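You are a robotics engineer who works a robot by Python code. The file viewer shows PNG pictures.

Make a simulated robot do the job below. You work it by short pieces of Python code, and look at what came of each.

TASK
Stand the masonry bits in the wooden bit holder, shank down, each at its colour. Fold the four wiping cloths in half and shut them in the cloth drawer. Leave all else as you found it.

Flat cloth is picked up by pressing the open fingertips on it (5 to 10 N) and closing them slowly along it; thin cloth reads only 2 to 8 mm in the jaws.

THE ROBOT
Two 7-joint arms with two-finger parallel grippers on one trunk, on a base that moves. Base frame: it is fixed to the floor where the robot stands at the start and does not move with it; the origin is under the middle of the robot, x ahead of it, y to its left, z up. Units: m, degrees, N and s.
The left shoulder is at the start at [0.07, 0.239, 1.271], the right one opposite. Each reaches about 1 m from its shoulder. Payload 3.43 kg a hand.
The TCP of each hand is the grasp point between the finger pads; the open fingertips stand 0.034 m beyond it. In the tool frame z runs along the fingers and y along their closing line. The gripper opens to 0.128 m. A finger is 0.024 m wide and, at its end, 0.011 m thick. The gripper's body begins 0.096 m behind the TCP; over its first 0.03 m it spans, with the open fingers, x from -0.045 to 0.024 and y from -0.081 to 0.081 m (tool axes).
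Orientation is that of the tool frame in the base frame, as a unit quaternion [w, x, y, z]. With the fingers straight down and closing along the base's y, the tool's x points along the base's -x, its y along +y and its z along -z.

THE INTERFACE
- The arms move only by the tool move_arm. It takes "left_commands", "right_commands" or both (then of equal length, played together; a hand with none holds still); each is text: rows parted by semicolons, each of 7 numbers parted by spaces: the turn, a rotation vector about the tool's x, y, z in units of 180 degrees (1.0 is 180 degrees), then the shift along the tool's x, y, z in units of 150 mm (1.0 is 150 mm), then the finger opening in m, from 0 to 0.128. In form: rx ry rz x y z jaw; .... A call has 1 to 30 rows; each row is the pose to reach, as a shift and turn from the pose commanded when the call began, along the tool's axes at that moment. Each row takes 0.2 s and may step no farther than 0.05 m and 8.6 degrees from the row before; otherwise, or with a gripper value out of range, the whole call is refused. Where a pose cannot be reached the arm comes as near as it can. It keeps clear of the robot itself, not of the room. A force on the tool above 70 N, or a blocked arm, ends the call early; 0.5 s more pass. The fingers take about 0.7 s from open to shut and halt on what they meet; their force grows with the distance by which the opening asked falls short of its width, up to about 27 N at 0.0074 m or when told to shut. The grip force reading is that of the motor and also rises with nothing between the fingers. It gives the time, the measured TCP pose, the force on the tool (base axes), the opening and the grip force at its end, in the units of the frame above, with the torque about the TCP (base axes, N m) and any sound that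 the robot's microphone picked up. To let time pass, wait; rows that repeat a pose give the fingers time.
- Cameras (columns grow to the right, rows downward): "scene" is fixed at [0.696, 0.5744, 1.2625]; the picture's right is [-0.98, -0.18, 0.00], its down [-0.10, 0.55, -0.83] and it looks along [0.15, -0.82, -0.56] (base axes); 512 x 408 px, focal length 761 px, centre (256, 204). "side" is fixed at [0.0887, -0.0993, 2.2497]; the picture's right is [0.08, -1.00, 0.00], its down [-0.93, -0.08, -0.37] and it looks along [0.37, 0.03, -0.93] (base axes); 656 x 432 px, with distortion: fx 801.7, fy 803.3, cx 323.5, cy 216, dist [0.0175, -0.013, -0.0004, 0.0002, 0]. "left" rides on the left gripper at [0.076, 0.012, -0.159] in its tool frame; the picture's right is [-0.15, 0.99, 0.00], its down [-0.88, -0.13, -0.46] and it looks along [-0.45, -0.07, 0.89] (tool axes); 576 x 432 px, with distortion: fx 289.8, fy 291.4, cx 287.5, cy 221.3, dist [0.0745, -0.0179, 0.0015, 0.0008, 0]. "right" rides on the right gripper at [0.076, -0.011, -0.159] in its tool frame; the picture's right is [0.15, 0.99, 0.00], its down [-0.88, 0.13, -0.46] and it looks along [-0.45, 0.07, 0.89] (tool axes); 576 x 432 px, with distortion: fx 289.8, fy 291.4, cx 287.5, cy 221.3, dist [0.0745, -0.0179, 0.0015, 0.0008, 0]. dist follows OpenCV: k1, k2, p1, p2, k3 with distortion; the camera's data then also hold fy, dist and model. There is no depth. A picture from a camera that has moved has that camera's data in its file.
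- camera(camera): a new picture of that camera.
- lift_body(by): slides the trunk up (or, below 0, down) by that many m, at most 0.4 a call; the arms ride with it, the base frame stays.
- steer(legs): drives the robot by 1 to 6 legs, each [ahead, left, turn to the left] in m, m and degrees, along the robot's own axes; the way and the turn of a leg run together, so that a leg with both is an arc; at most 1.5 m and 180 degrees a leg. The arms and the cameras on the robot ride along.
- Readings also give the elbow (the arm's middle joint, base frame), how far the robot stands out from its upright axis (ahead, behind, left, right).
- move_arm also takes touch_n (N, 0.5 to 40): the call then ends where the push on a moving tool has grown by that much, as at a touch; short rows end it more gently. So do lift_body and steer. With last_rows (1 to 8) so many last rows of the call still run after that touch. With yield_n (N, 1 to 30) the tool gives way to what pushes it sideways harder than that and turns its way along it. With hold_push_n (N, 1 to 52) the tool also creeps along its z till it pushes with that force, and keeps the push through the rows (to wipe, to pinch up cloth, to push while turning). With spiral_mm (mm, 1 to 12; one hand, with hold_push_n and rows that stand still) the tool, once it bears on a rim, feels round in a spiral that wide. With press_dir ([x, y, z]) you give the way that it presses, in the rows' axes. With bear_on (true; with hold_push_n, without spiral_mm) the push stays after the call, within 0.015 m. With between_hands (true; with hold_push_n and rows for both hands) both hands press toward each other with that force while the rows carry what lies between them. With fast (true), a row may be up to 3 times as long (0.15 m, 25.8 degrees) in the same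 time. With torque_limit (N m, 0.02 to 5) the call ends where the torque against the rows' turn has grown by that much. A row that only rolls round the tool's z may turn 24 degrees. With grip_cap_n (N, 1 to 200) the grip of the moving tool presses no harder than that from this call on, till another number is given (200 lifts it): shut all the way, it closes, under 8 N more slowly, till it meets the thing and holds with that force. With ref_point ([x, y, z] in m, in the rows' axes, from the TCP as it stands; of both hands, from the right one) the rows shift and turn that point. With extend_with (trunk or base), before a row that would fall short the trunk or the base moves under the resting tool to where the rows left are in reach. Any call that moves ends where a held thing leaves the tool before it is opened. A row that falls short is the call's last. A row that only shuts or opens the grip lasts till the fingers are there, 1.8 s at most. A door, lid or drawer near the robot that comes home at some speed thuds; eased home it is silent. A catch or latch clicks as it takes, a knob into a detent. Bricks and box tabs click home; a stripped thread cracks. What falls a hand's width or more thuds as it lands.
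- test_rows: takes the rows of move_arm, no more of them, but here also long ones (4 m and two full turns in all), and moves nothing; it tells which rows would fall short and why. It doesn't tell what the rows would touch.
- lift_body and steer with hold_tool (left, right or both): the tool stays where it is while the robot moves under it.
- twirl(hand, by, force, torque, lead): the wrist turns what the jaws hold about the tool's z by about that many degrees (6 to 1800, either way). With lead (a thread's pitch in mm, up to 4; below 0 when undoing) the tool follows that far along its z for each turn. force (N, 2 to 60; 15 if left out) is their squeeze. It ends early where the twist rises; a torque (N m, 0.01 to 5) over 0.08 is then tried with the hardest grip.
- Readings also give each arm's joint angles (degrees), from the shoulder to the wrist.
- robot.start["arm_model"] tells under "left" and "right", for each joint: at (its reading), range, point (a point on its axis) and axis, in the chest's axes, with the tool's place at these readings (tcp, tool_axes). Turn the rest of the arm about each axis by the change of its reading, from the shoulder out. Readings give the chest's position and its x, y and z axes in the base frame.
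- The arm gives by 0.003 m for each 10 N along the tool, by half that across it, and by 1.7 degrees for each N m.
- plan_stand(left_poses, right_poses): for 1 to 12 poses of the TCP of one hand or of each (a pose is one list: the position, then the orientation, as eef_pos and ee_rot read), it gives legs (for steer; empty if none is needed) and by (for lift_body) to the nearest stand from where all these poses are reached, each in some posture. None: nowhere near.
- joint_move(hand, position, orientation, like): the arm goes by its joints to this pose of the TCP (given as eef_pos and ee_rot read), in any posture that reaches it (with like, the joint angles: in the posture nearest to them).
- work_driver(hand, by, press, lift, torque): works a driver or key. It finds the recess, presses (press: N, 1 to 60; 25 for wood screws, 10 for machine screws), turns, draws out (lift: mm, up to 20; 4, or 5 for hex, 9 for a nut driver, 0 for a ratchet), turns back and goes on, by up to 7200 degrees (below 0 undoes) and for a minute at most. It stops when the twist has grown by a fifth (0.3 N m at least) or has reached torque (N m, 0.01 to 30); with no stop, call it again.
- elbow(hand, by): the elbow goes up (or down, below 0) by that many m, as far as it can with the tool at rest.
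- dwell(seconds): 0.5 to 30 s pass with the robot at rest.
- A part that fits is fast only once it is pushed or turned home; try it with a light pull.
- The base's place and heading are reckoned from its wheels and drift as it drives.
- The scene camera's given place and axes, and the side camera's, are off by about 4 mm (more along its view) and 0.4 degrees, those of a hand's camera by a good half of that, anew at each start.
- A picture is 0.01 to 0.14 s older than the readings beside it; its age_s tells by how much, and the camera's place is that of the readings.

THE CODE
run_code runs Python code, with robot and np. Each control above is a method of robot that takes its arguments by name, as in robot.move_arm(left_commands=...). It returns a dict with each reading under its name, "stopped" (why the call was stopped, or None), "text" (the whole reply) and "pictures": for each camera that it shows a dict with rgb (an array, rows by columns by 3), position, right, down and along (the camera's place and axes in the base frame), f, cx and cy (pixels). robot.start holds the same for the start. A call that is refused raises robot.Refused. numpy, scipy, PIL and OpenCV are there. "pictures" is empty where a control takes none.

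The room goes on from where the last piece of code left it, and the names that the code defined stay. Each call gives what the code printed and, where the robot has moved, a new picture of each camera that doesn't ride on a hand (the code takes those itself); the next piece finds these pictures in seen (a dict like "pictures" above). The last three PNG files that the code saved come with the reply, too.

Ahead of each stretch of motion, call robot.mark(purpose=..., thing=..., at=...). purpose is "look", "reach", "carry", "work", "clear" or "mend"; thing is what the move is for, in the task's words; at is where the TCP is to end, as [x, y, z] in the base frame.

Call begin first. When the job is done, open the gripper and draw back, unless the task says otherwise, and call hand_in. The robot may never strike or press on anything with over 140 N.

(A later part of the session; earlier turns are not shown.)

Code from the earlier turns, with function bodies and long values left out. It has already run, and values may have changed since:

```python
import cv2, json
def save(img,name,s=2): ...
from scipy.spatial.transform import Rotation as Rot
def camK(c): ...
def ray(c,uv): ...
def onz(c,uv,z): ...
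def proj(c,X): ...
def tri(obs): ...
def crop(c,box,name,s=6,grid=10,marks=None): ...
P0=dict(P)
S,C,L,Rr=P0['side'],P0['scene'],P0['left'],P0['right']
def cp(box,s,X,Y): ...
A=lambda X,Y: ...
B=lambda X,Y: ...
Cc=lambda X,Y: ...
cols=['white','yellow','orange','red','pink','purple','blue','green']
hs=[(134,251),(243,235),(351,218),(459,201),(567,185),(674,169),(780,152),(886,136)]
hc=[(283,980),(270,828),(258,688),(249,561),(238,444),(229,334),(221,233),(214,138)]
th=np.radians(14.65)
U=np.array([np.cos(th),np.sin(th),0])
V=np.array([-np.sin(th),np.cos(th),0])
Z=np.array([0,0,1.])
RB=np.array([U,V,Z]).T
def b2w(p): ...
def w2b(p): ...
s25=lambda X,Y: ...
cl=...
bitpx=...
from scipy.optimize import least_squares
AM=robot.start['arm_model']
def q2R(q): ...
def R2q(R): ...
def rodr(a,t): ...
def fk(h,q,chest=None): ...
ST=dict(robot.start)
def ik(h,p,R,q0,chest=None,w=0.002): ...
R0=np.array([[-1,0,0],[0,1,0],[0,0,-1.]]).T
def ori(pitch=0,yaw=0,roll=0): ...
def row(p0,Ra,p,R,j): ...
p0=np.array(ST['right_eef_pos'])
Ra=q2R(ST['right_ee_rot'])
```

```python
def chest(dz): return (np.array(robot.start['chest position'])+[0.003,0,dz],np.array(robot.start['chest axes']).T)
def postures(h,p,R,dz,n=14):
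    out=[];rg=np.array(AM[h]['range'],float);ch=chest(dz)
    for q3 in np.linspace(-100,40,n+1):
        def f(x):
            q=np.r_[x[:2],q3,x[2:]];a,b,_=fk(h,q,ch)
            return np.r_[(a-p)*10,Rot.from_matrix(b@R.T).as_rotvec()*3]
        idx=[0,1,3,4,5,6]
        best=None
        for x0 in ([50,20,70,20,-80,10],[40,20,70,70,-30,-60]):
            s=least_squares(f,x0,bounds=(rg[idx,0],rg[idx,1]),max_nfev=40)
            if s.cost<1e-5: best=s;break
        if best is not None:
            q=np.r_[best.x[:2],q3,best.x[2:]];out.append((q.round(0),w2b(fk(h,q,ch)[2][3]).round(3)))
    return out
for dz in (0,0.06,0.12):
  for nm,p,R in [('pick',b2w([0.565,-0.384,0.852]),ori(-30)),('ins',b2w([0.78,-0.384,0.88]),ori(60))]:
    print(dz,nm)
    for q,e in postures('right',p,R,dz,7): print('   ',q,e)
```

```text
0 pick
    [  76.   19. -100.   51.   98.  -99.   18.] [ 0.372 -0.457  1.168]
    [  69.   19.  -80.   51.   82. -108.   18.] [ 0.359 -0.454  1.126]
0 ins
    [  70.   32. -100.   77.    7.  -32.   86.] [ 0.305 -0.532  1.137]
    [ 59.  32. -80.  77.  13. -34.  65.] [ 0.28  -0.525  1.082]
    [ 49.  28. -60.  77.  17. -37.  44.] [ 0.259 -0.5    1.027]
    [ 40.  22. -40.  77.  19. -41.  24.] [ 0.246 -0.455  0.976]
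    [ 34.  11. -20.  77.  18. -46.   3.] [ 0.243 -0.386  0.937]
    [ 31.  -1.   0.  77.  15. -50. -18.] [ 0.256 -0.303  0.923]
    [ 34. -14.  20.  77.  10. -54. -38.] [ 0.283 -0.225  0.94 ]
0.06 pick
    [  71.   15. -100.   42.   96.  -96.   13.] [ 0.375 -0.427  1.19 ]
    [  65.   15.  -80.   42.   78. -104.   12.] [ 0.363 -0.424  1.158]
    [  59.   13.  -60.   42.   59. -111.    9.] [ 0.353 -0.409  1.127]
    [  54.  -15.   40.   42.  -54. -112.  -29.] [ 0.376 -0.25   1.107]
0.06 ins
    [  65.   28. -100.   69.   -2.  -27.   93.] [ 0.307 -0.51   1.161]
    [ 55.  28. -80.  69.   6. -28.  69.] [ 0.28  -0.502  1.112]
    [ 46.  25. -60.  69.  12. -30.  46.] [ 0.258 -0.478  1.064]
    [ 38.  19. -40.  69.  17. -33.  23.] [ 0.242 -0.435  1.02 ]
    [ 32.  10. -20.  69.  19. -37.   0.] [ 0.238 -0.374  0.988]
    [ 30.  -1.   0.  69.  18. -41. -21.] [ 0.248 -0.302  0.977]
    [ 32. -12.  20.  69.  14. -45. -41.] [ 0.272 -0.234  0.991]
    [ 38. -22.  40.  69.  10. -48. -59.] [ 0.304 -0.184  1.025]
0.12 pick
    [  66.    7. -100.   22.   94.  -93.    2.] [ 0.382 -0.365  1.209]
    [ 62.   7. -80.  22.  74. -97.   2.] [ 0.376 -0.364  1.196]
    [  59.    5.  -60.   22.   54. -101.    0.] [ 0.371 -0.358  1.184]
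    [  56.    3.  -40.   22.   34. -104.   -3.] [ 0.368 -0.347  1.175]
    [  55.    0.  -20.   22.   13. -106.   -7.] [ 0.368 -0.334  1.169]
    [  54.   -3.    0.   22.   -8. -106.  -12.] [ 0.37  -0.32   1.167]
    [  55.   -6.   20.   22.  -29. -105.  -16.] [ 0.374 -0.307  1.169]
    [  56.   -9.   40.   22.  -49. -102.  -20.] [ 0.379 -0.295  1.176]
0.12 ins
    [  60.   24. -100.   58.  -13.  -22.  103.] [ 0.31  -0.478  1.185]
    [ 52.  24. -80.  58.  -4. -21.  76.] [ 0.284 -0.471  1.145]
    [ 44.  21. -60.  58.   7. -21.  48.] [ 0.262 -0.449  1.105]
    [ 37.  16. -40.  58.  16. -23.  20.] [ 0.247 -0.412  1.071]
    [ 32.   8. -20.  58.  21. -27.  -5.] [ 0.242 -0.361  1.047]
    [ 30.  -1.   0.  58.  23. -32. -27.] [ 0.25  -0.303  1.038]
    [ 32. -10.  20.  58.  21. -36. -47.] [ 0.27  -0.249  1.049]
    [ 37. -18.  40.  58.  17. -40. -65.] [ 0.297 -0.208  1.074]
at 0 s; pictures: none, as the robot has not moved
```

```python
from scipy.interpolate import BSpline
CMD={h:(np.array(ST[h+'_eef_pos']),q2R(ST[h+'_ee_rot']),0.128) for h in('left','right')}
def R2ang(R):
    M=RB.T@R@R0.T
    y,p,r=Rot.from_matrix(M).as_euler('ZYX',degrees=True); return np.array([-p,y,r])
def meas(h): return np.r_[w2b(ST[h+'_eef_pos']),R2ang(q2R(ST[h+'_ee_rot'])),ST[h+'_finger_gap']]
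def cur(h):
    p,R,j=CMD[h]; return np.r_[w2b(p),R2ang(R),j]
def sync(h): CMD[h]=(np.array(ST[h+'_eef_pos']),q2R(ST[h+'_ee_rot']),CMD[h][2])
def upd(r,show=True,hands=('left','right')):
    for k,v in r.items():
        if k not in('pictures',): ST[k]=v
    if show:
        print('t',r.get('clock'),'stopped',r['stopped'],'chest z',ST['chest position'][2], [l for l in r['text'].split('\n') if any(w in l.lower() for w in('sound','short','heard','thud','click','slip','left the'))])
        for h in hands: print(' ',h,meas(h),'F',w2b(ST[h+'_ft_force']).round(1),'grip',ST[h+'_grip_force'],'elb',w2b(ST[h+'_elbow']).round(3),'q',ST[h+'_joint angles'])
    return r
def dense(start,wps,N=400):
    C_=np.array([start]+[np.array(w,float) for w in wps]);n=len(C_);k=min(2,n-1)
    t=np.r_[np.zeros(k),np.linspace(0,1,n-k+1),np.ones(k)]
    return BSpline(t,C_,k)(np.linspace(0,1,N))
def cost(D,v,w):
    dp=np.linalg.norm(np.diff(D[:,:3],axis=0),axis=1)/v
    da=np.linalg.norm(np.diff(D[:,3:6],axis=0),axis=1)/w
    return np.r_[0,np.cumsum(np.maximum(dp,da)+1e-9)]
def ease(n,e0=2.0,e1=2.5):
    i=np.arange(n)+.5
    sp=np.minimum(1,np.minimum((i+.3)/e0 if e0 else 1,(n-i+.1)/e1 if e1 else 1))*np.ones(n)
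    return np.cumsum(sp)
def nrows(c,e0=2.,e1=2.5):
    n=1
    while ease(n,e0,e1)[-1]<c: n+=1
    return n
def plan(h,wps,v=0.04,w=8.0,n=None,e0=2.,e1=2.5,start=None):
    D=dense(cur(h) if start is None else start,wps);c=cost(D,v,w)
    n=max(n or 1,nrows(c[-1],e0,e1));s=ease(n,e0,e1);s=s/s[-1]*c[-1]
    return np.array([np.interp(s,c,D[:,i]) for i in range(7)]).T
def torows(h,Q):
    p0,Ra,_=CMD[h]
    return ';'.join(row(p0,Ra,b2w(q[:3]),ori(*q[3:6]),float(np.clip(q[6],0,.128))) for q in Q)
def play(Qs,show=True,**kw):
    n=len(next(iter(Qs.values())));k=int(np.ceil(n/30));parts=np.array_split(np.arange(n),k)
    for idx in parts:
        r=robot.move_arm(**{h+'_commands':torows(h,np.array(Q)[idx]) for h,Q in Qs.items()},**kw)
        upd(r,False)
        for h,Q in Qs.items():
            q=Q[idx[-1]];CMD[h]=(b2w(q[:3]),ori(*q[3:6]),q[6])
            if r['stopped'] or 'hold_push_n' in kw or 'yield_n' in kw or np.linalg.norm(CMD[h][0]-ST[h+'_eef_pos'])>0.006: sync(h)
        if r['stopped']: break
    return upd(r,show,list(Qs))
def mark(purpose,thing,q): robot.mark(purpose=purpose,thing=thing,at=[round(float(x),4) for x in b2w(q[:3])])
def go(h,wps,purpose=None,thing=None,v=0.04,w=8.0,n=None,e0=2.,e1=2.5,show=True,**kw):
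    if purpose: mark(purpose,thing,wps[-1])
    return play({h:plan(h,wps,v,w,n,e0,e1)},show,**kw)
def go2(wl,wr,v=0.04,w=8.0,**kw):
    n=max(len(plan('left',wl,v,w)),len(plan('right',wr,v,w)))
    return play({'left':plan('left',wl,v,w,n),'right':plan('right',wr,v,w,n)},**kw)
def test(h,wps,**kw):
    Q=plan(h,wps,**kw)
    if len(Q)>30: Q=Q[np.linspace(0,len(Q)-1,30).astype(int)]
    return robot.test_rows(**{h+'_commands':torows(h,Q)})['text']
def cam(c): return robot.camera(camera=c)['pictures'][c]
def ztool(q): return RB.T@ori(*q[3:6])[:,2]
BV=dict(red=-0.1331,blue=-0.1690,yellow=-0.2049,pink=-0.2408,green=-0.2767,white=-0.3126,purple=-0.3485,orange=-0.3844)
def pickpose(v,grip,al,zb=0.833,d=0.012,jaw=0.028,uend=0.490):
    q=np.array([uend+grip,v,zb,-al,0,0,jaw]);q[:3]-=(0.034-d)*ztool(q);return q
g=pickpose(BV['green'],0.095,22); pre=g.copy();pre[2]+=0.055
print(cur('left'),cur('right'),pre)
mark('reach','green masonry bit',pre)
r=upd(robot.lift_body(by=0.06)); sync('left');sync('right')
print(r['text'])
wl=[[0.58,0.12,0.975,0,0,0,0.128]]
wr=[[0.45,-0.33,0.95,-8,-4,0,0.06],pre]
print(test('left',wl),test('right',wr))
```

```text
[  0.7214  -0.0011   0.9141  -0.1145 -14.5353   0.1147   0.128 ] [  0.3475  -0.3899   0.8604  -0.     -14.5354   0.       0.128 ] [  0.5932  -0.2767   0.9084 -22.       0.       0.       0.028 ]
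t 1.3 stopped None chest z 1.3301 []
  left [  0.721   -0.0012   0.9738  -0.2291 -14.5352   0.1148   0.1281] F [ 0.  -0.3  0.1] grip 0.1 elb [0.526 0.276 1.18 ] q [65.9, 26.0, -65.4, 78.0, 65.8, -97.9, 45.7]
  right [  0.3471  -0.3894   0.9197  -0.1146 -14.5354   0.0001   0.1281] F [-0.3  0.2 -0.5] grip 0.1 elb [ 0.075 -0.552  1.033] q [20.6, 42.1, -29.6, 128.0, 52.5, -115.1, 50.6]
clock: 1.3
left_eef_pos: [0.6979, 0.1812, 0.9738]
left_ee_rot: [-0.002, -0.001, 1.0, 0.001]
left_ft_force: [0.1, -0.3, 0.1]
left_moment: [0.04, 0.01, -0.01]
left_finger_gap: 0.1281
left_grip_force: 0.1
left_joint angles: [65.9, 26.0, -65.4, 78.0, 65.8, -97.9, 45.7]
left_elbow: [0.4389, 0.4, 1.18]
right_eef_pos: [0.4343, -0.289, 0.9197]
right_ee_rot: [-0.001, -0.001, 1.0, 0.0]
right_ft_force: [-0.3, 0.1, -0.5]
right_moment: [0.0, -0.08, 0.0]
right_finger_gap: 0.1281
right_grip_force: 0.1
right_joint angles: [20.6, 42.1, -29.6, 128.0, 52.5, -115.1, 50.6]
right_elbow: [0.212, -0.515, 1.033]
trunk travel left (down, up): [-0.811, 0.129]
robot x, y, heading: [-0.002, -0.003, 0.3]
stands out: [0.75, 0.3, 0.49, 0.6]
chest position: [0.0047, -0.0007, 1.3301]
chest axes: [[1.0, 0.0001, -0.0035], [-0.0001, 1.0, 0.0005], [0.0035, -0.0005, 1.0]]
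every row is in reach every row is in reach
at 1 s; pictures: scene, side
```

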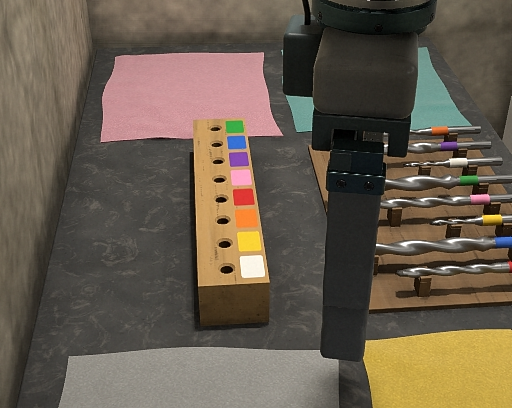

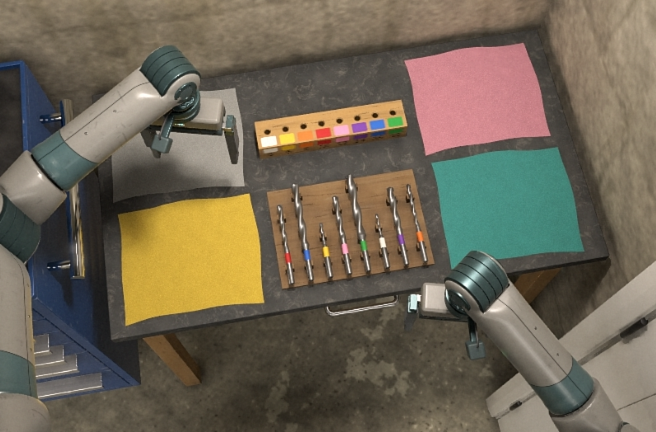

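```python
def onv(c,uv,v0):
    p,d=ray(c,uv);p=w2b(p);d=w2b(d);return p+d*(v0-p[1])/d[1]
def onu(c,uv,u0):
    p,d=ray(c,uv);p=w2b(p);d=w2b(d);return p+d*(u0-p[0])/d[0]
for v0 in (0.27,0.30,0.32):
    print(v0,[onv(S,s25(*p),v0) for p in [(55,152),(72,440),(350,960),(125,800),(100,297),(122,663)]])
L1=cam('left');R1=cam('right')
save(L1['rgb'],'left.png',1.5);save(R1['rgb'],'right.png',1.5)
crop(seen['side'],(0,40,160,432),'a.png',3,grid=20)
```

```text
0.27 [array([0.9051, 0.27  , 1.0441]), array([0.6865, 0.27  , 1.0344]), array([0.4745, 0.27  , 0.2568]), array([0.4587, 0.27  , 0.9576]), array([0.8367, 0.27  , 0.9582]), array([0.5572, 0.27  , 0.9496])]
0.3 [array([0.9703, 0.3   , 0.951 ]), array([0.7348, 0.3   , 0.9405]), array([0.5065, 0.3   , 0.1029]), array([0.4894, 0.3   , 0.8578]), array([0.8966, 0.3   , 0.8585]), array([0.5955, 0.3   , 0.8492])]
0.32 [array([1.0138, 0.32  , 0.8889]), array([0.767, 0.32 , 0.878]), array([0.5278, 0.32  , 0.0003]), array([0.5099, 0.32  , 0.7913]), array([0.9366, 0.32  , 0.792 ]), array([0.6211, 0.32  , 0.7823])]
at 1 s; pictures: left.png, right.png, a.png
```

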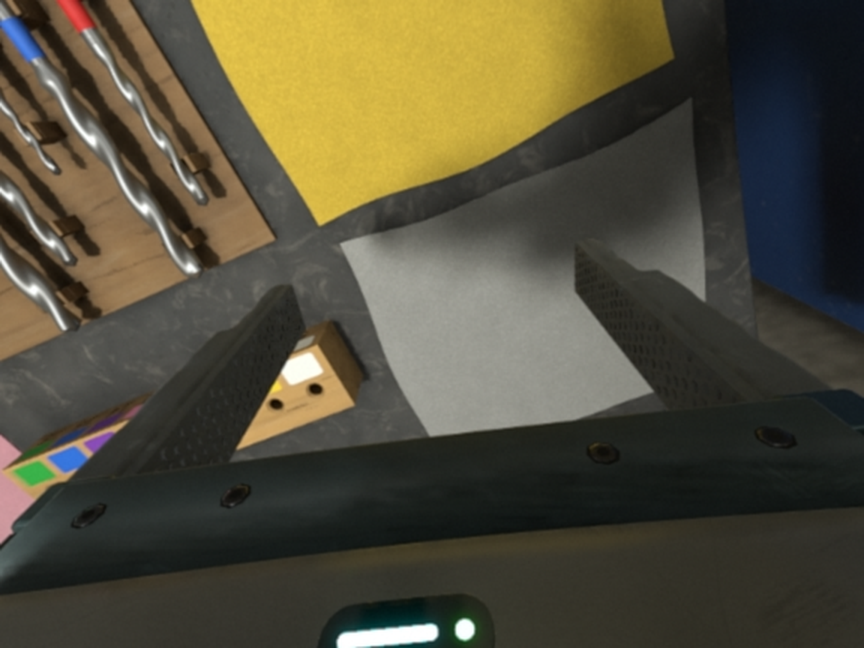

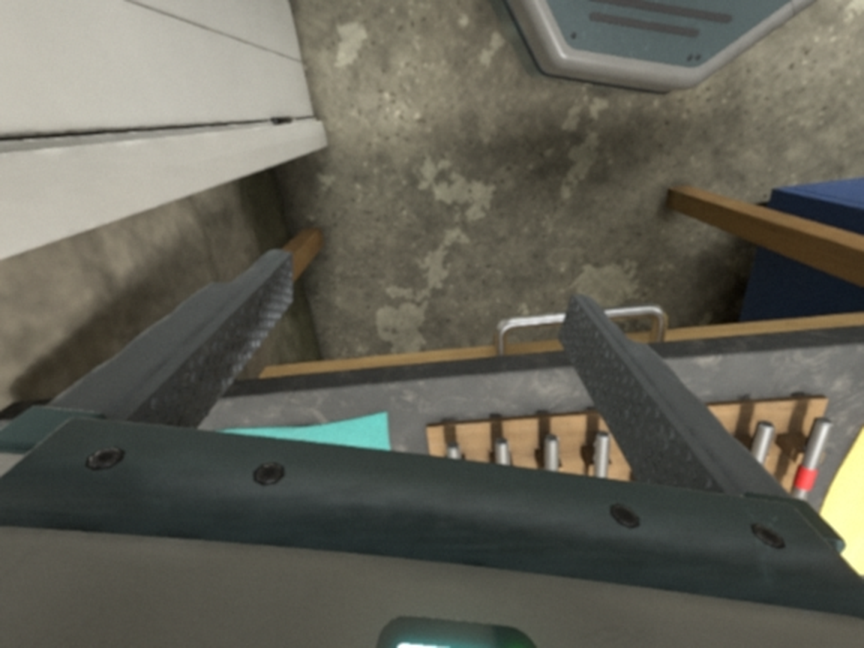

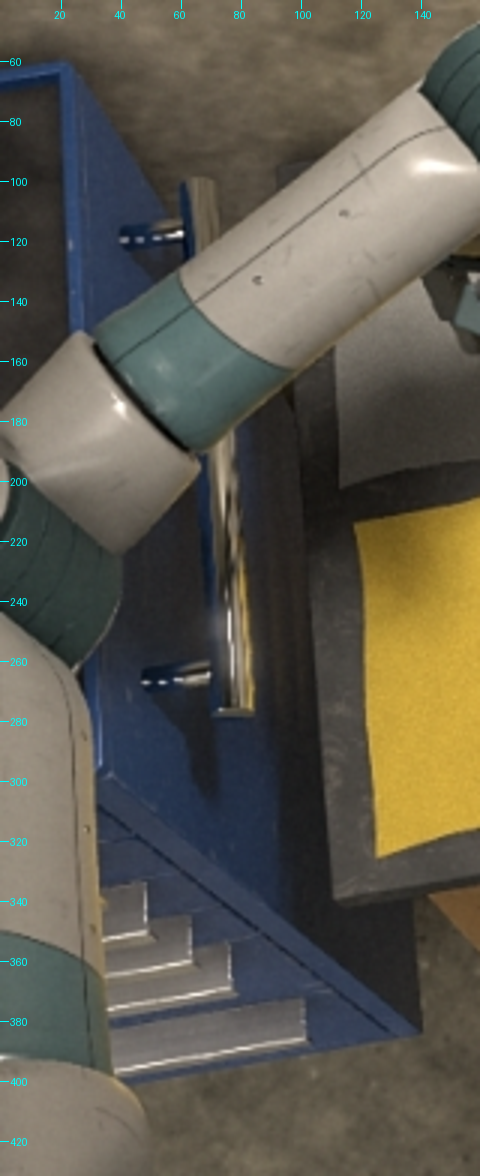

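```python
mark('reach','green masonry bit',pre)
go2(wl,wr)
R2=cam('right');L2=cam('left');C2=cam('scene')
save(R2['rgb'],'right.png',2);save(L2['rgb'],'left.png',1.5)
```

```text
t 4.9 stopped None chest z 1.3303 []
  left [ 0.5798  0.1212  0.976  -0.128  -0.2864 -0.0994  0.1281] F [0.2 0.1 0.5] grip 0.1 elb [0.456 0.434 1.16 ] q [53.8, 47.2, -60.0, 115.5, 68.9, -101.2, 74.1]
  right [  0.5934  -0.2764   0.9103 -22.1212  -0.0462  -0.1917   0.0269] F [0.7 0.1 0.1] grip 0.0 elb [ 0.372 -0.415  1.175] q [67.4, 13.3, -77.0, 59.1, 78.2, -104.0, 30.6]
at 5 s; pictures: scene, side, right.png, left.png
```

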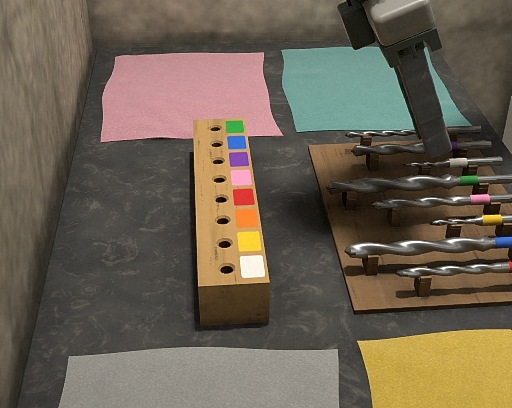

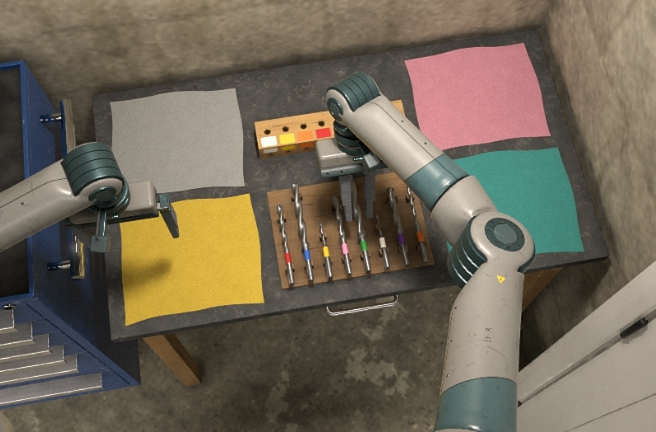

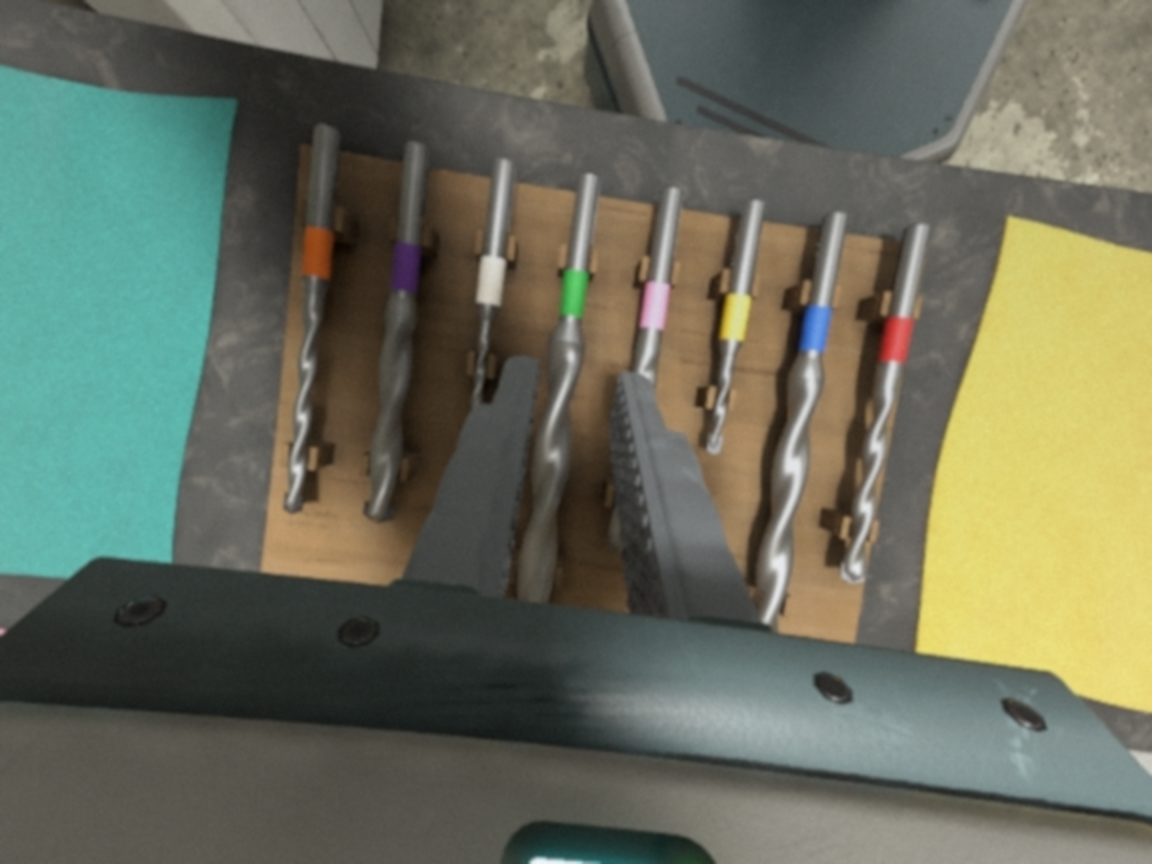

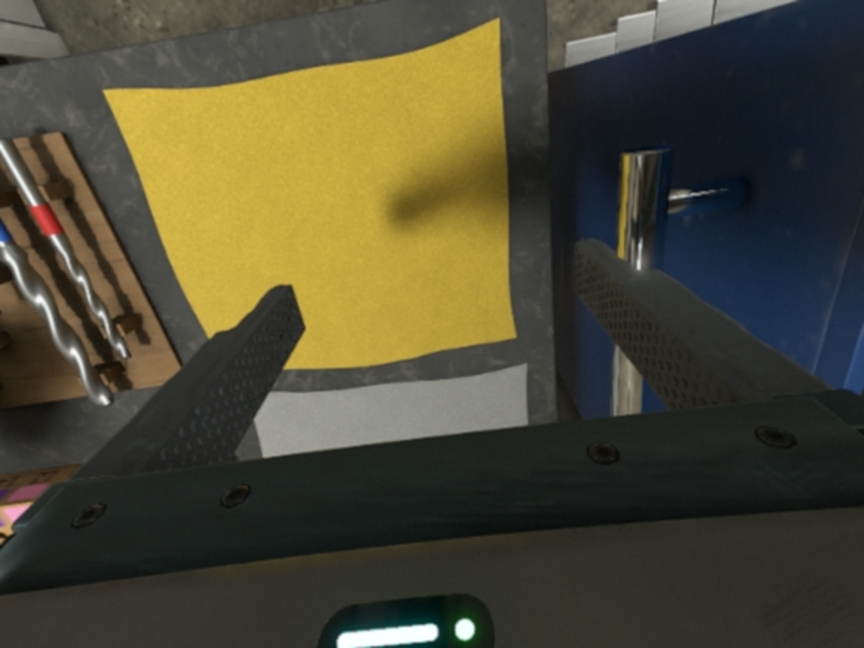

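```python
def blob(c,uv,r=6,tol=0.10):
    img=cv2.GaussianBlur(np.asarray(c['rgb']).astype(np.float32),(0,0),0.6)
    x,y=int(round(uv[0])),int(round(uv[1]))
    ch=img/(img.sum(2,keepdims=True)+1e-3); ref=ch[y-1:y+2,x-1:x+2].mean((0,1))
    y0,x0=max(0,y-r),max(0,x-r);sub=ch[y0:y+r+1,x0:x+r+1]
    m=(np.linalg.norm(sub-ref,axis=2)<tol).astype(np.uint8)
    n,lab=cv2.connectedComponents(m);m=lab==lab[y-y0,x-x0]
    ys,xs=np.nonzero(m);return np.array([xs.mean()+x0,ys.mean()+y0])
crop(R2,(140,50,480,200),'a.png',5)
crop(R2,(230,140,360,240),'b.png',10)
crop(C2,(320,0,512,290),'c.png',5)
def tool2pix(c,h,pt,st=None):
    st=st or ST
    return proj(c,np.array(st[h+'_eef_pos'])+q2R(st[h+'_ee_rot'])@np.array(pt))
ST2=dict(ST)
print([tool2pix(R2,'right',[x,y*0.01345,0.034]) for x in(0.012,0.008,0,-0.012) for y in(-1,1)])
print([tool2pix(C2,'right',[x,y*0.02445,0.034]) for x in(0.012,-0.012) for y in(-1,1)])
```

```text
[array([270.2555, 175.2686]), array([308.3273, 180.6172]), array([269.5891, 180.7337]), array([307.3197, 185.986 ]), array([268.29  , 191.3646]), array([305.3619, 196.4326]), array([266.4202, 206.6128]), array([302.5582, 211.4232])]
[array([443.4414, 130.3683]), array([457.4468, 154.2128]), array([421.3444, 138.813 ]), array([434.1012, 162.9946])]
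at 5 s; pictures: a.png, b.png, c.png
```

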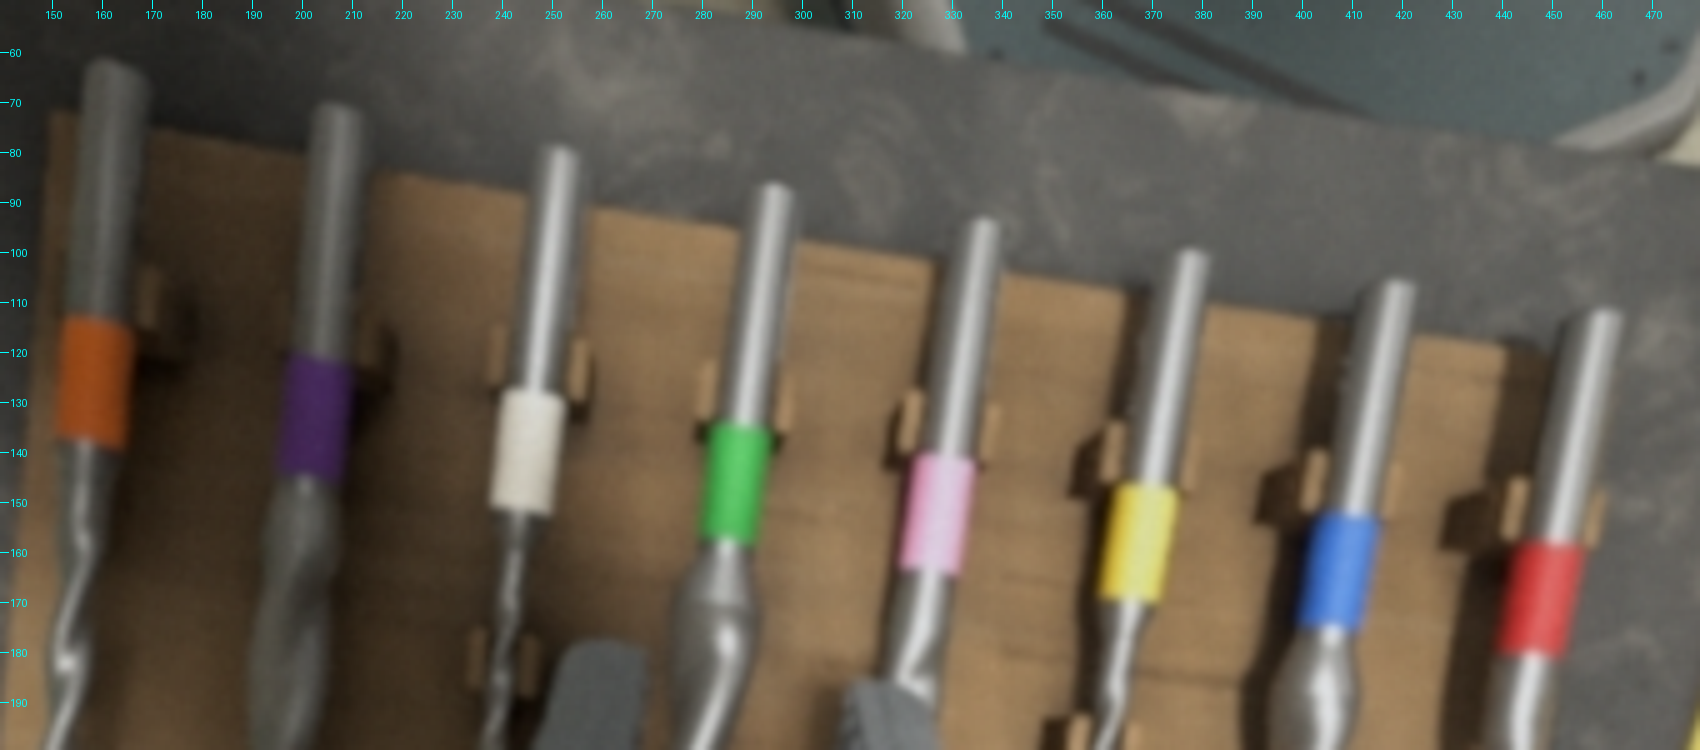

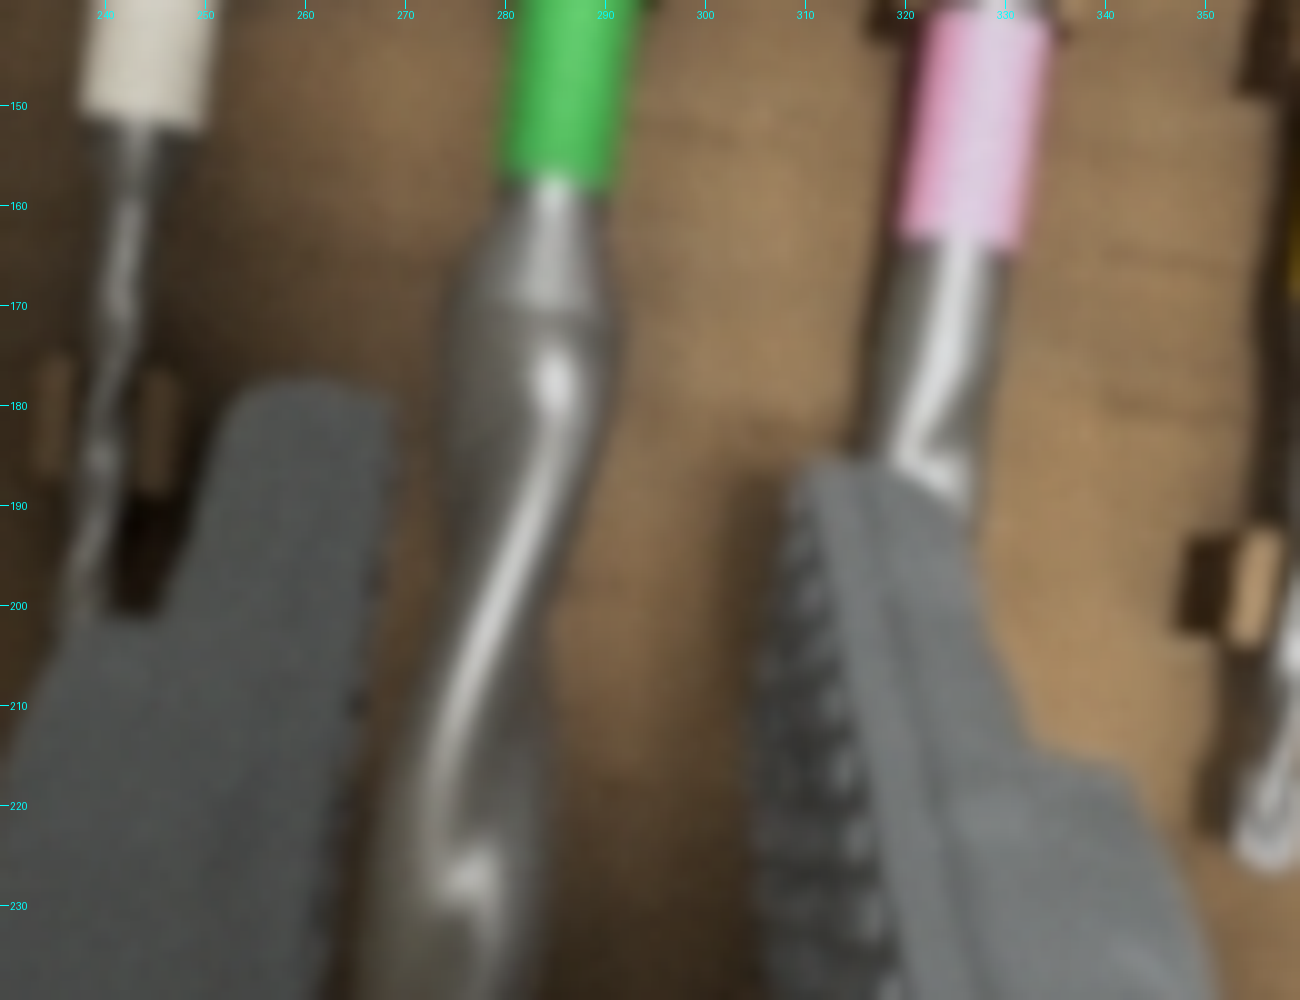

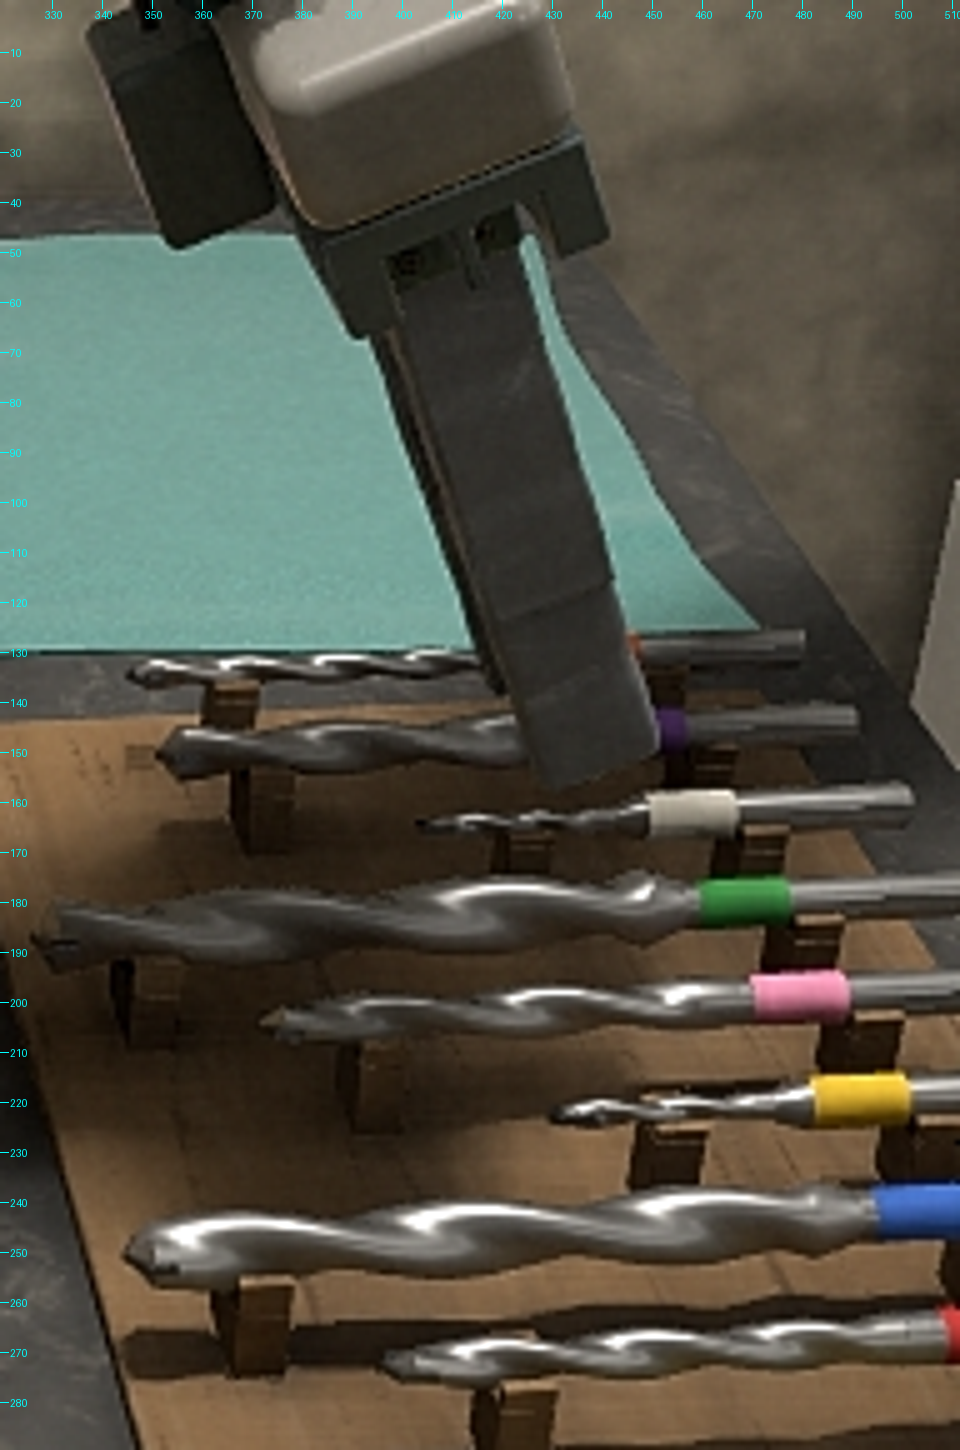

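```python
order=['red','blue','yellow','pink','green','white','purple','orange']
OBS=[]  # (camera name, picture, feature, uv, sigma)
for n,p in zip(order[::-1],[(96,383),(316,418),(527,452),(735,484),(938,514),(1139,542),(1338,571),(1541,599)]): OBS.append(('right',R2,('band',n),cp((140,50),5,*p),0.5))
for n,p in zip(order[::-1][1:],[(334,102),(560,146),(773,182),(984,217),(1191,249),(1398,280),(1607,310)]): OBS.append(('right',R2,('endtop',n),cp((140,50),5,*p),1.0))
for n in order: OBS.append(('side',S,('band',n),A(*bitpx[n][1]),0.3))
for n,b in [('orange',(479,124)),('purple',(533,215)),('white',(591,314)),('green',(653,421)),('pink',(721,535)),('yellow',(793,658))]: OBS.append(('scene',C,('band',n),Cc(*b),0.3))
for n,b in [('orange',(724,117)),('purple',(787,208)),('white',(854,308))]: OBS.append(('scene',C,('end',n),Cc(*b),0.5))
for n,a,b in zip(cols,hs,hc):
    OBS.append(('side',S,('hole',n),A(*a),0.4));OBS.append(('scene',C,('hole',n),B(*b),0.4))
OBS.append(('right',R1,('band','red'),blob(R1,(806/1.5,477/1.5),14,0.15),0.8))
OBS.append(('left',L1,('band','blue'),blob(L1,(20/1.5,40/1.5),22,0.15),1))
OBS.append(('left',L2,('band','red'),blob(L2,(45/1.5,220/1.5),16,0.15),0.8))
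OBS.append(('left',L1,('hole','white'),(315/1.5-.17,388/1.5-.17),0.7));OBS.append(('left',L1,('hole','yellow'),(276/1.5-.17,404/1.5-.17),0.7))
OBS.append(('left',L,('hole','white'),(391/2-.25,586/2-.25),0.7))
def toolpt(st,h,pt): return np.array(st[h+'_eef_pos'])+q2R(st[h+'_ee_rot'])@np.array(pt)
OBS.append(('right',R2,('tipmid',toolpt(ST2,'right',[0.010,0,0.0325])),(288.9,182.2),np.array([0.4,2.5])))
OBS.append(('scene',C2,('pt',toolpt(ST2,'right',[0,0.0225,0.033])),(440.7,153.2),1.5))
names=['scene','side','right','left']
def corr(c,d):
    K,dd,R,p=camK(c);R2_=Rot.from_rotvec(d[3:]).as_matrix()@R
    o=dict(c);o['position']=p+R.T@d[:3];o['right'],o['down'],o['along']=R2_;return o
def feat(f,x):
    ub,vb,zb,ab,uh,vh,zh,ah,le=x[24:33]
    if f[0] in('band','end','endtop'):
        i=order.index(f[1])-3.5;du=0 if f[0]=='band' else -le
        return b2w([ub+du+0.036*i*ab,vb-0.036*i+du*ab,zb+(0.0045 if f[0]=='endtop' else 0)])
    if f[0]=='hole':
        i=cols.index(f[1])-3.5;return b2w([uh+0.036*i*ah,vh-0.036*i,zh])
    return f[1]
def res(x):
    o=[]
    for cn,c,f,uv,sg in OBS:
        k=names.index(cn);o+=list((proj(corr(c,x[6*k:6*k+6]),feat(f,x))-np.array(uv))/sg)
    for k in range(4):
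        s=1 if k<2 else .55
        o+=list(x[6*k:6*k+3]/(np.array([.003,.003,.006])*s))+list(x[6*k+3:6*k+6]/np.radians(.3*s))
    return np.array(o)
x0=np.r_[np.zeros(24),0.54,-0.259,0.834,0,0.799,-0.259,0.847,0,0.05]
sol=least_squares(res,x0,x_scale=0.001);X=sol.x
sd=np.sqrt(np.diag(np.linalg.inv(sol.jac.T@sol.jac)))
print(sol.cost,len(sol.fun));print(X[:24].reshape(4,6));print(X[24:],sd[24:])
for o,rr in zip(OBS,sol.fun.reshape(-1,2)):
    if abs(rr).max()>1.5: print(o[0],o[2],rr)
```

```text
18.033453628892495 136
[[ 0.0017  0.0019  0.0098  0.0005 -0.0055  0.0048]
 [ 0.0003  0.0008 -0.0048  0.001  -0.0021  0.0019]
 [ 0.0001 -0.0008 -0.0027 -0.0031 -0.0007  0.0036]
 [-0.002   0.0018  0.0014  0.0023  0.0019  0.0006]]
[ 0.5377 -0.2623  0.8325  0.0008  0.7978 -0.2621  0.8455  0.0026  0.0485] [0.0008 0.0004 0.0012 0.0021 0.0009 0.0007 0.0014 0.0026 0.0003]
right ('band', 'red') [ 0.6934 -1.9424]
at 5 s; pictures: none, as the robot has not moved
```

```python
CX={n:X[6*k:6*k+6] for k,n in enumerate(names)}
def camc(n): return corr(cam(n),CX[n])
BV={n:-0.2623-0.036*(i-3.5) for i,n in enumerate(order)}
HOLE={n:np.array([0.7978,-0.2621-0.036*(i-3.5),0.8455]) for i,n in enumerate(cols)}
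UE,ZB=0.4892,0.8325
g=pickpose(BV['green'],0.095,22,ZB,0.014,0.028,UE)
sync('right')
m=g.copy();m[2]+=0.035
go('right',[m,g],'reach','green masonry bit',v=0.025)
Rg=camc('right');Cg=camc('scene')
crop(Rg,(200,60,380,290),'a.png',5,marks=[proj(Rg,b2w([u,BV['green'],ZB])) for u in (UE,0.5377,0.585)]+[proj(Rg,toolpt(ST,'right',[0.01,0,0.033]))])
crop(Cg,(320,80,512,290),'c.png',5)
```

```text
t 6.5 stopped None chest z 1.3303 []
  right [  0.5914  -0.2805   0.8512 -21.7672  -0.1901  -0.2636   0.0269] F [0.9 0.2 0.6] grip 0.2 elb [ 0.366 -0.399  1.148] q [63.8, 11.4, -78.0, 52.7, 74.9, -99.0, 26.2]
at 7 s; pictures: scene, side, a.png, c.png
```

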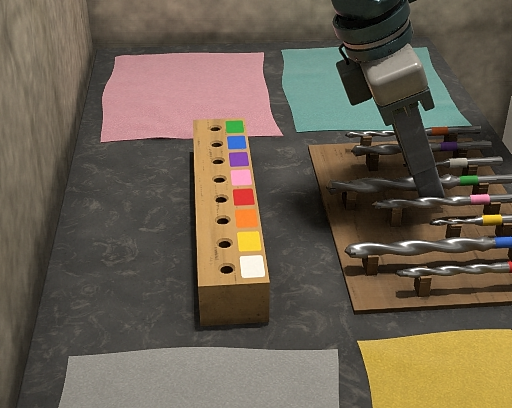

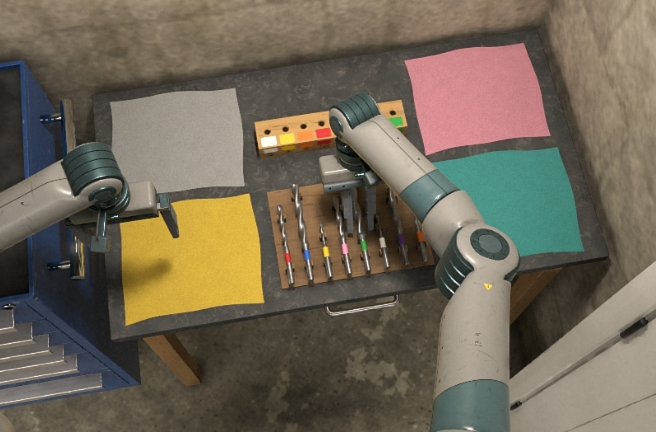

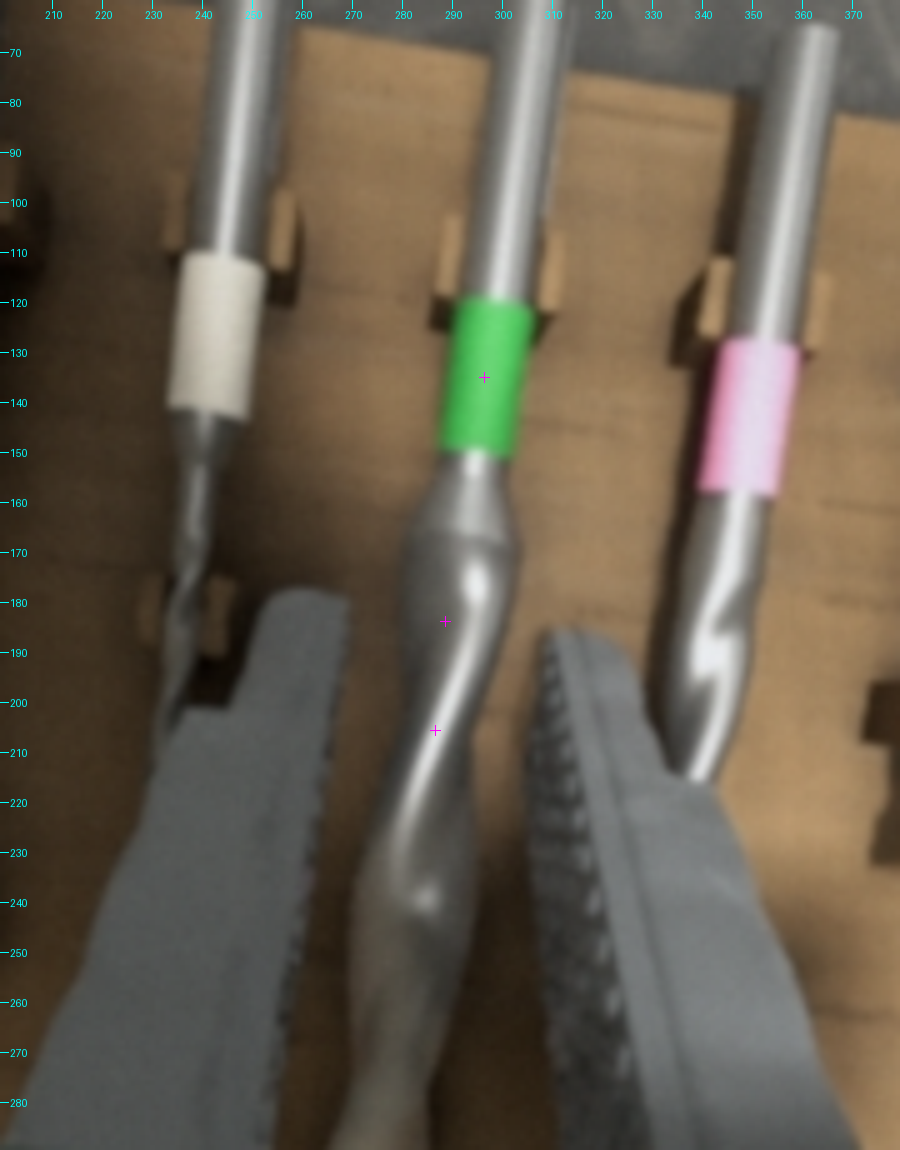

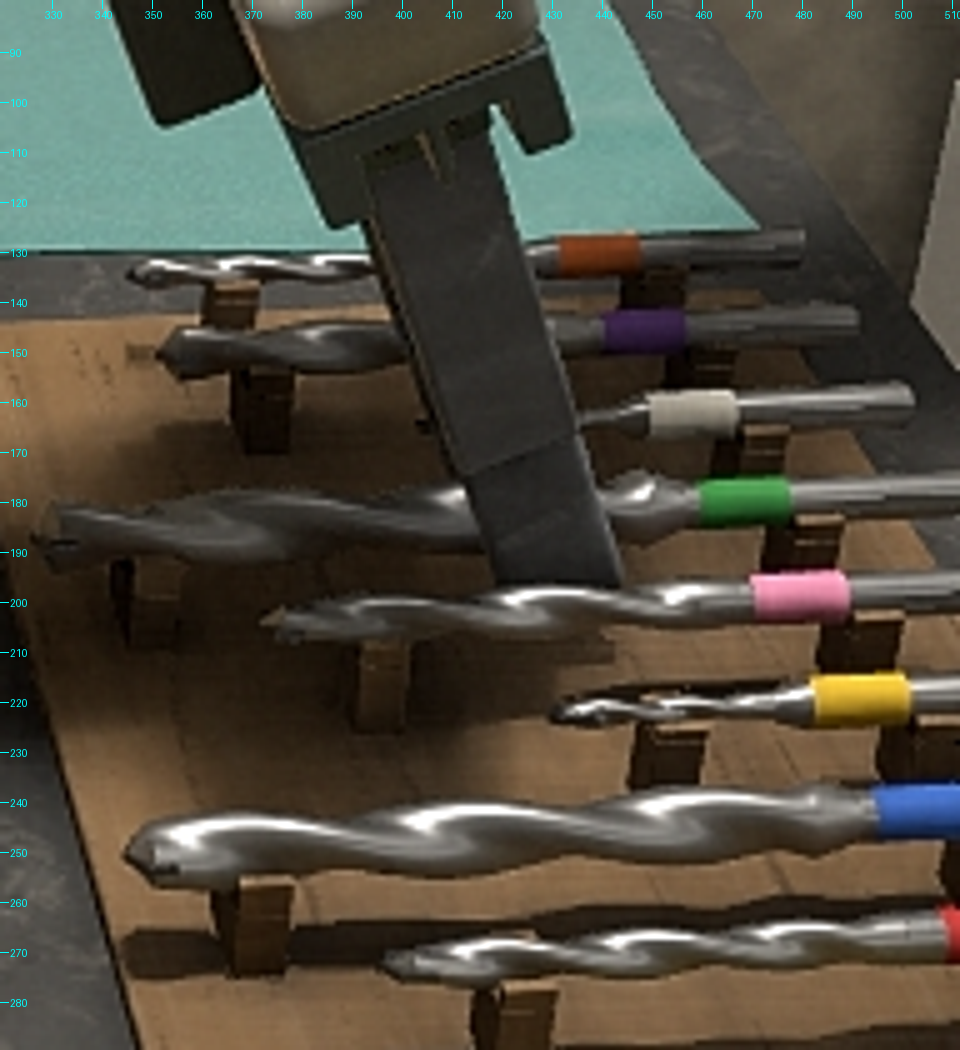

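```python
def Rb(q): return RB.T@ori(*q[3:6])
def planref(h,wps,ref,v=0.04,w=8.0,n=None,e0=2.,e1=2.5):
    s0=cur(h);s0[:3]+=Rb(s0)@ref
    D=dense(s0,wps)
    for d in D: d[:3]-=Rb(d)@ref
    c=cost(D,v,w);n=max(n or 1,nrows(c[-1],e0,e1));s=ease(n,e0,e1);s=s/s[-1]*c[-1]
    return np.array([np.interp(s,c,D[:,i]) for i in range(7)]).T
def jaw(h,j,n=1,**kw):
    q=cur(h);q[6]=j;return play({h:[q]*n},**kw)
jaw('right',0.0)
print(ST['text'])
Rg2=camc('right')
crop(Rg2,(200,20,380,290),'a.png',4,marks=[proj(Rg2,b2w([u,BV['green'],ZB])) for u in (UE,0.5377,0.585)])
```

```text
t 7.3 stopped None chest z 1.3303 []
  right [  0.5917  -0.2808   0.8511 -21.8334   0.0025   0.1355   0.016 ] F [1.2 0.8 0.2] grip 27.0 elb [ 0.366 -0.399  1.148] q [63.7, 11.4, -77.8, 52.6, 75.0, -98.9, 25.9]
clock: 7.3
left_eef_pos: [0.5305, 0.2637, 0.9759]
left_ee_rot: [-0.001, -0.125, 0.992, -0.001]
left_ft_force: [0.2, 0.2, 0.3]
left_mean force: [0.24, 0.26, 0.4]
left_moment: [-0.03, 0.02, 0.0]
left_finger_gap: 0.1281
left_grip_force: 0.1
left_joint angles: [53.8, 47.2, -60.0, 115.4, 68.9, -101.2, 74.1]
left_elbow: [0.331, 0.535, 1.16]
right_eef_pos: [0.6435, -0.122, 0.8511]
right_ee_rot: [-0.188, -0.125, 0.974, -0.023]
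right_ft_force: [1.0, 1.1, 0.2]
right_mean force: [0.63, 0.74, 0.39]
right_moment: [-0.11, 0.03, 0.09]
right_finger_gap: 0.016
right_grip_force: 27.0
right_joint angles: [63.7, 11.4, -77.8, 52.6, 75.0, -98.9, 25.9]
right_elbow: [0.455, -0.293, 1.148]
right joints allow a turn about the tool's z of: [150.0, -190.0]
trunk travel left (down, up): [-0.811, 0.129]
robot x, y, heading: [-0.002, -0.003, 0.3]
stands out: [0.79, 0.3, 0.62, 0.37]
chest position: [0.006, 0.0014, 1.3303]
chest axes: [[1.0, 0.0001, -0.0046], [-0.0001, 1.0, -0.001], [0.0046, 0.001, 1.0]]
at 7 s; pictures: scene, side, a.png
```

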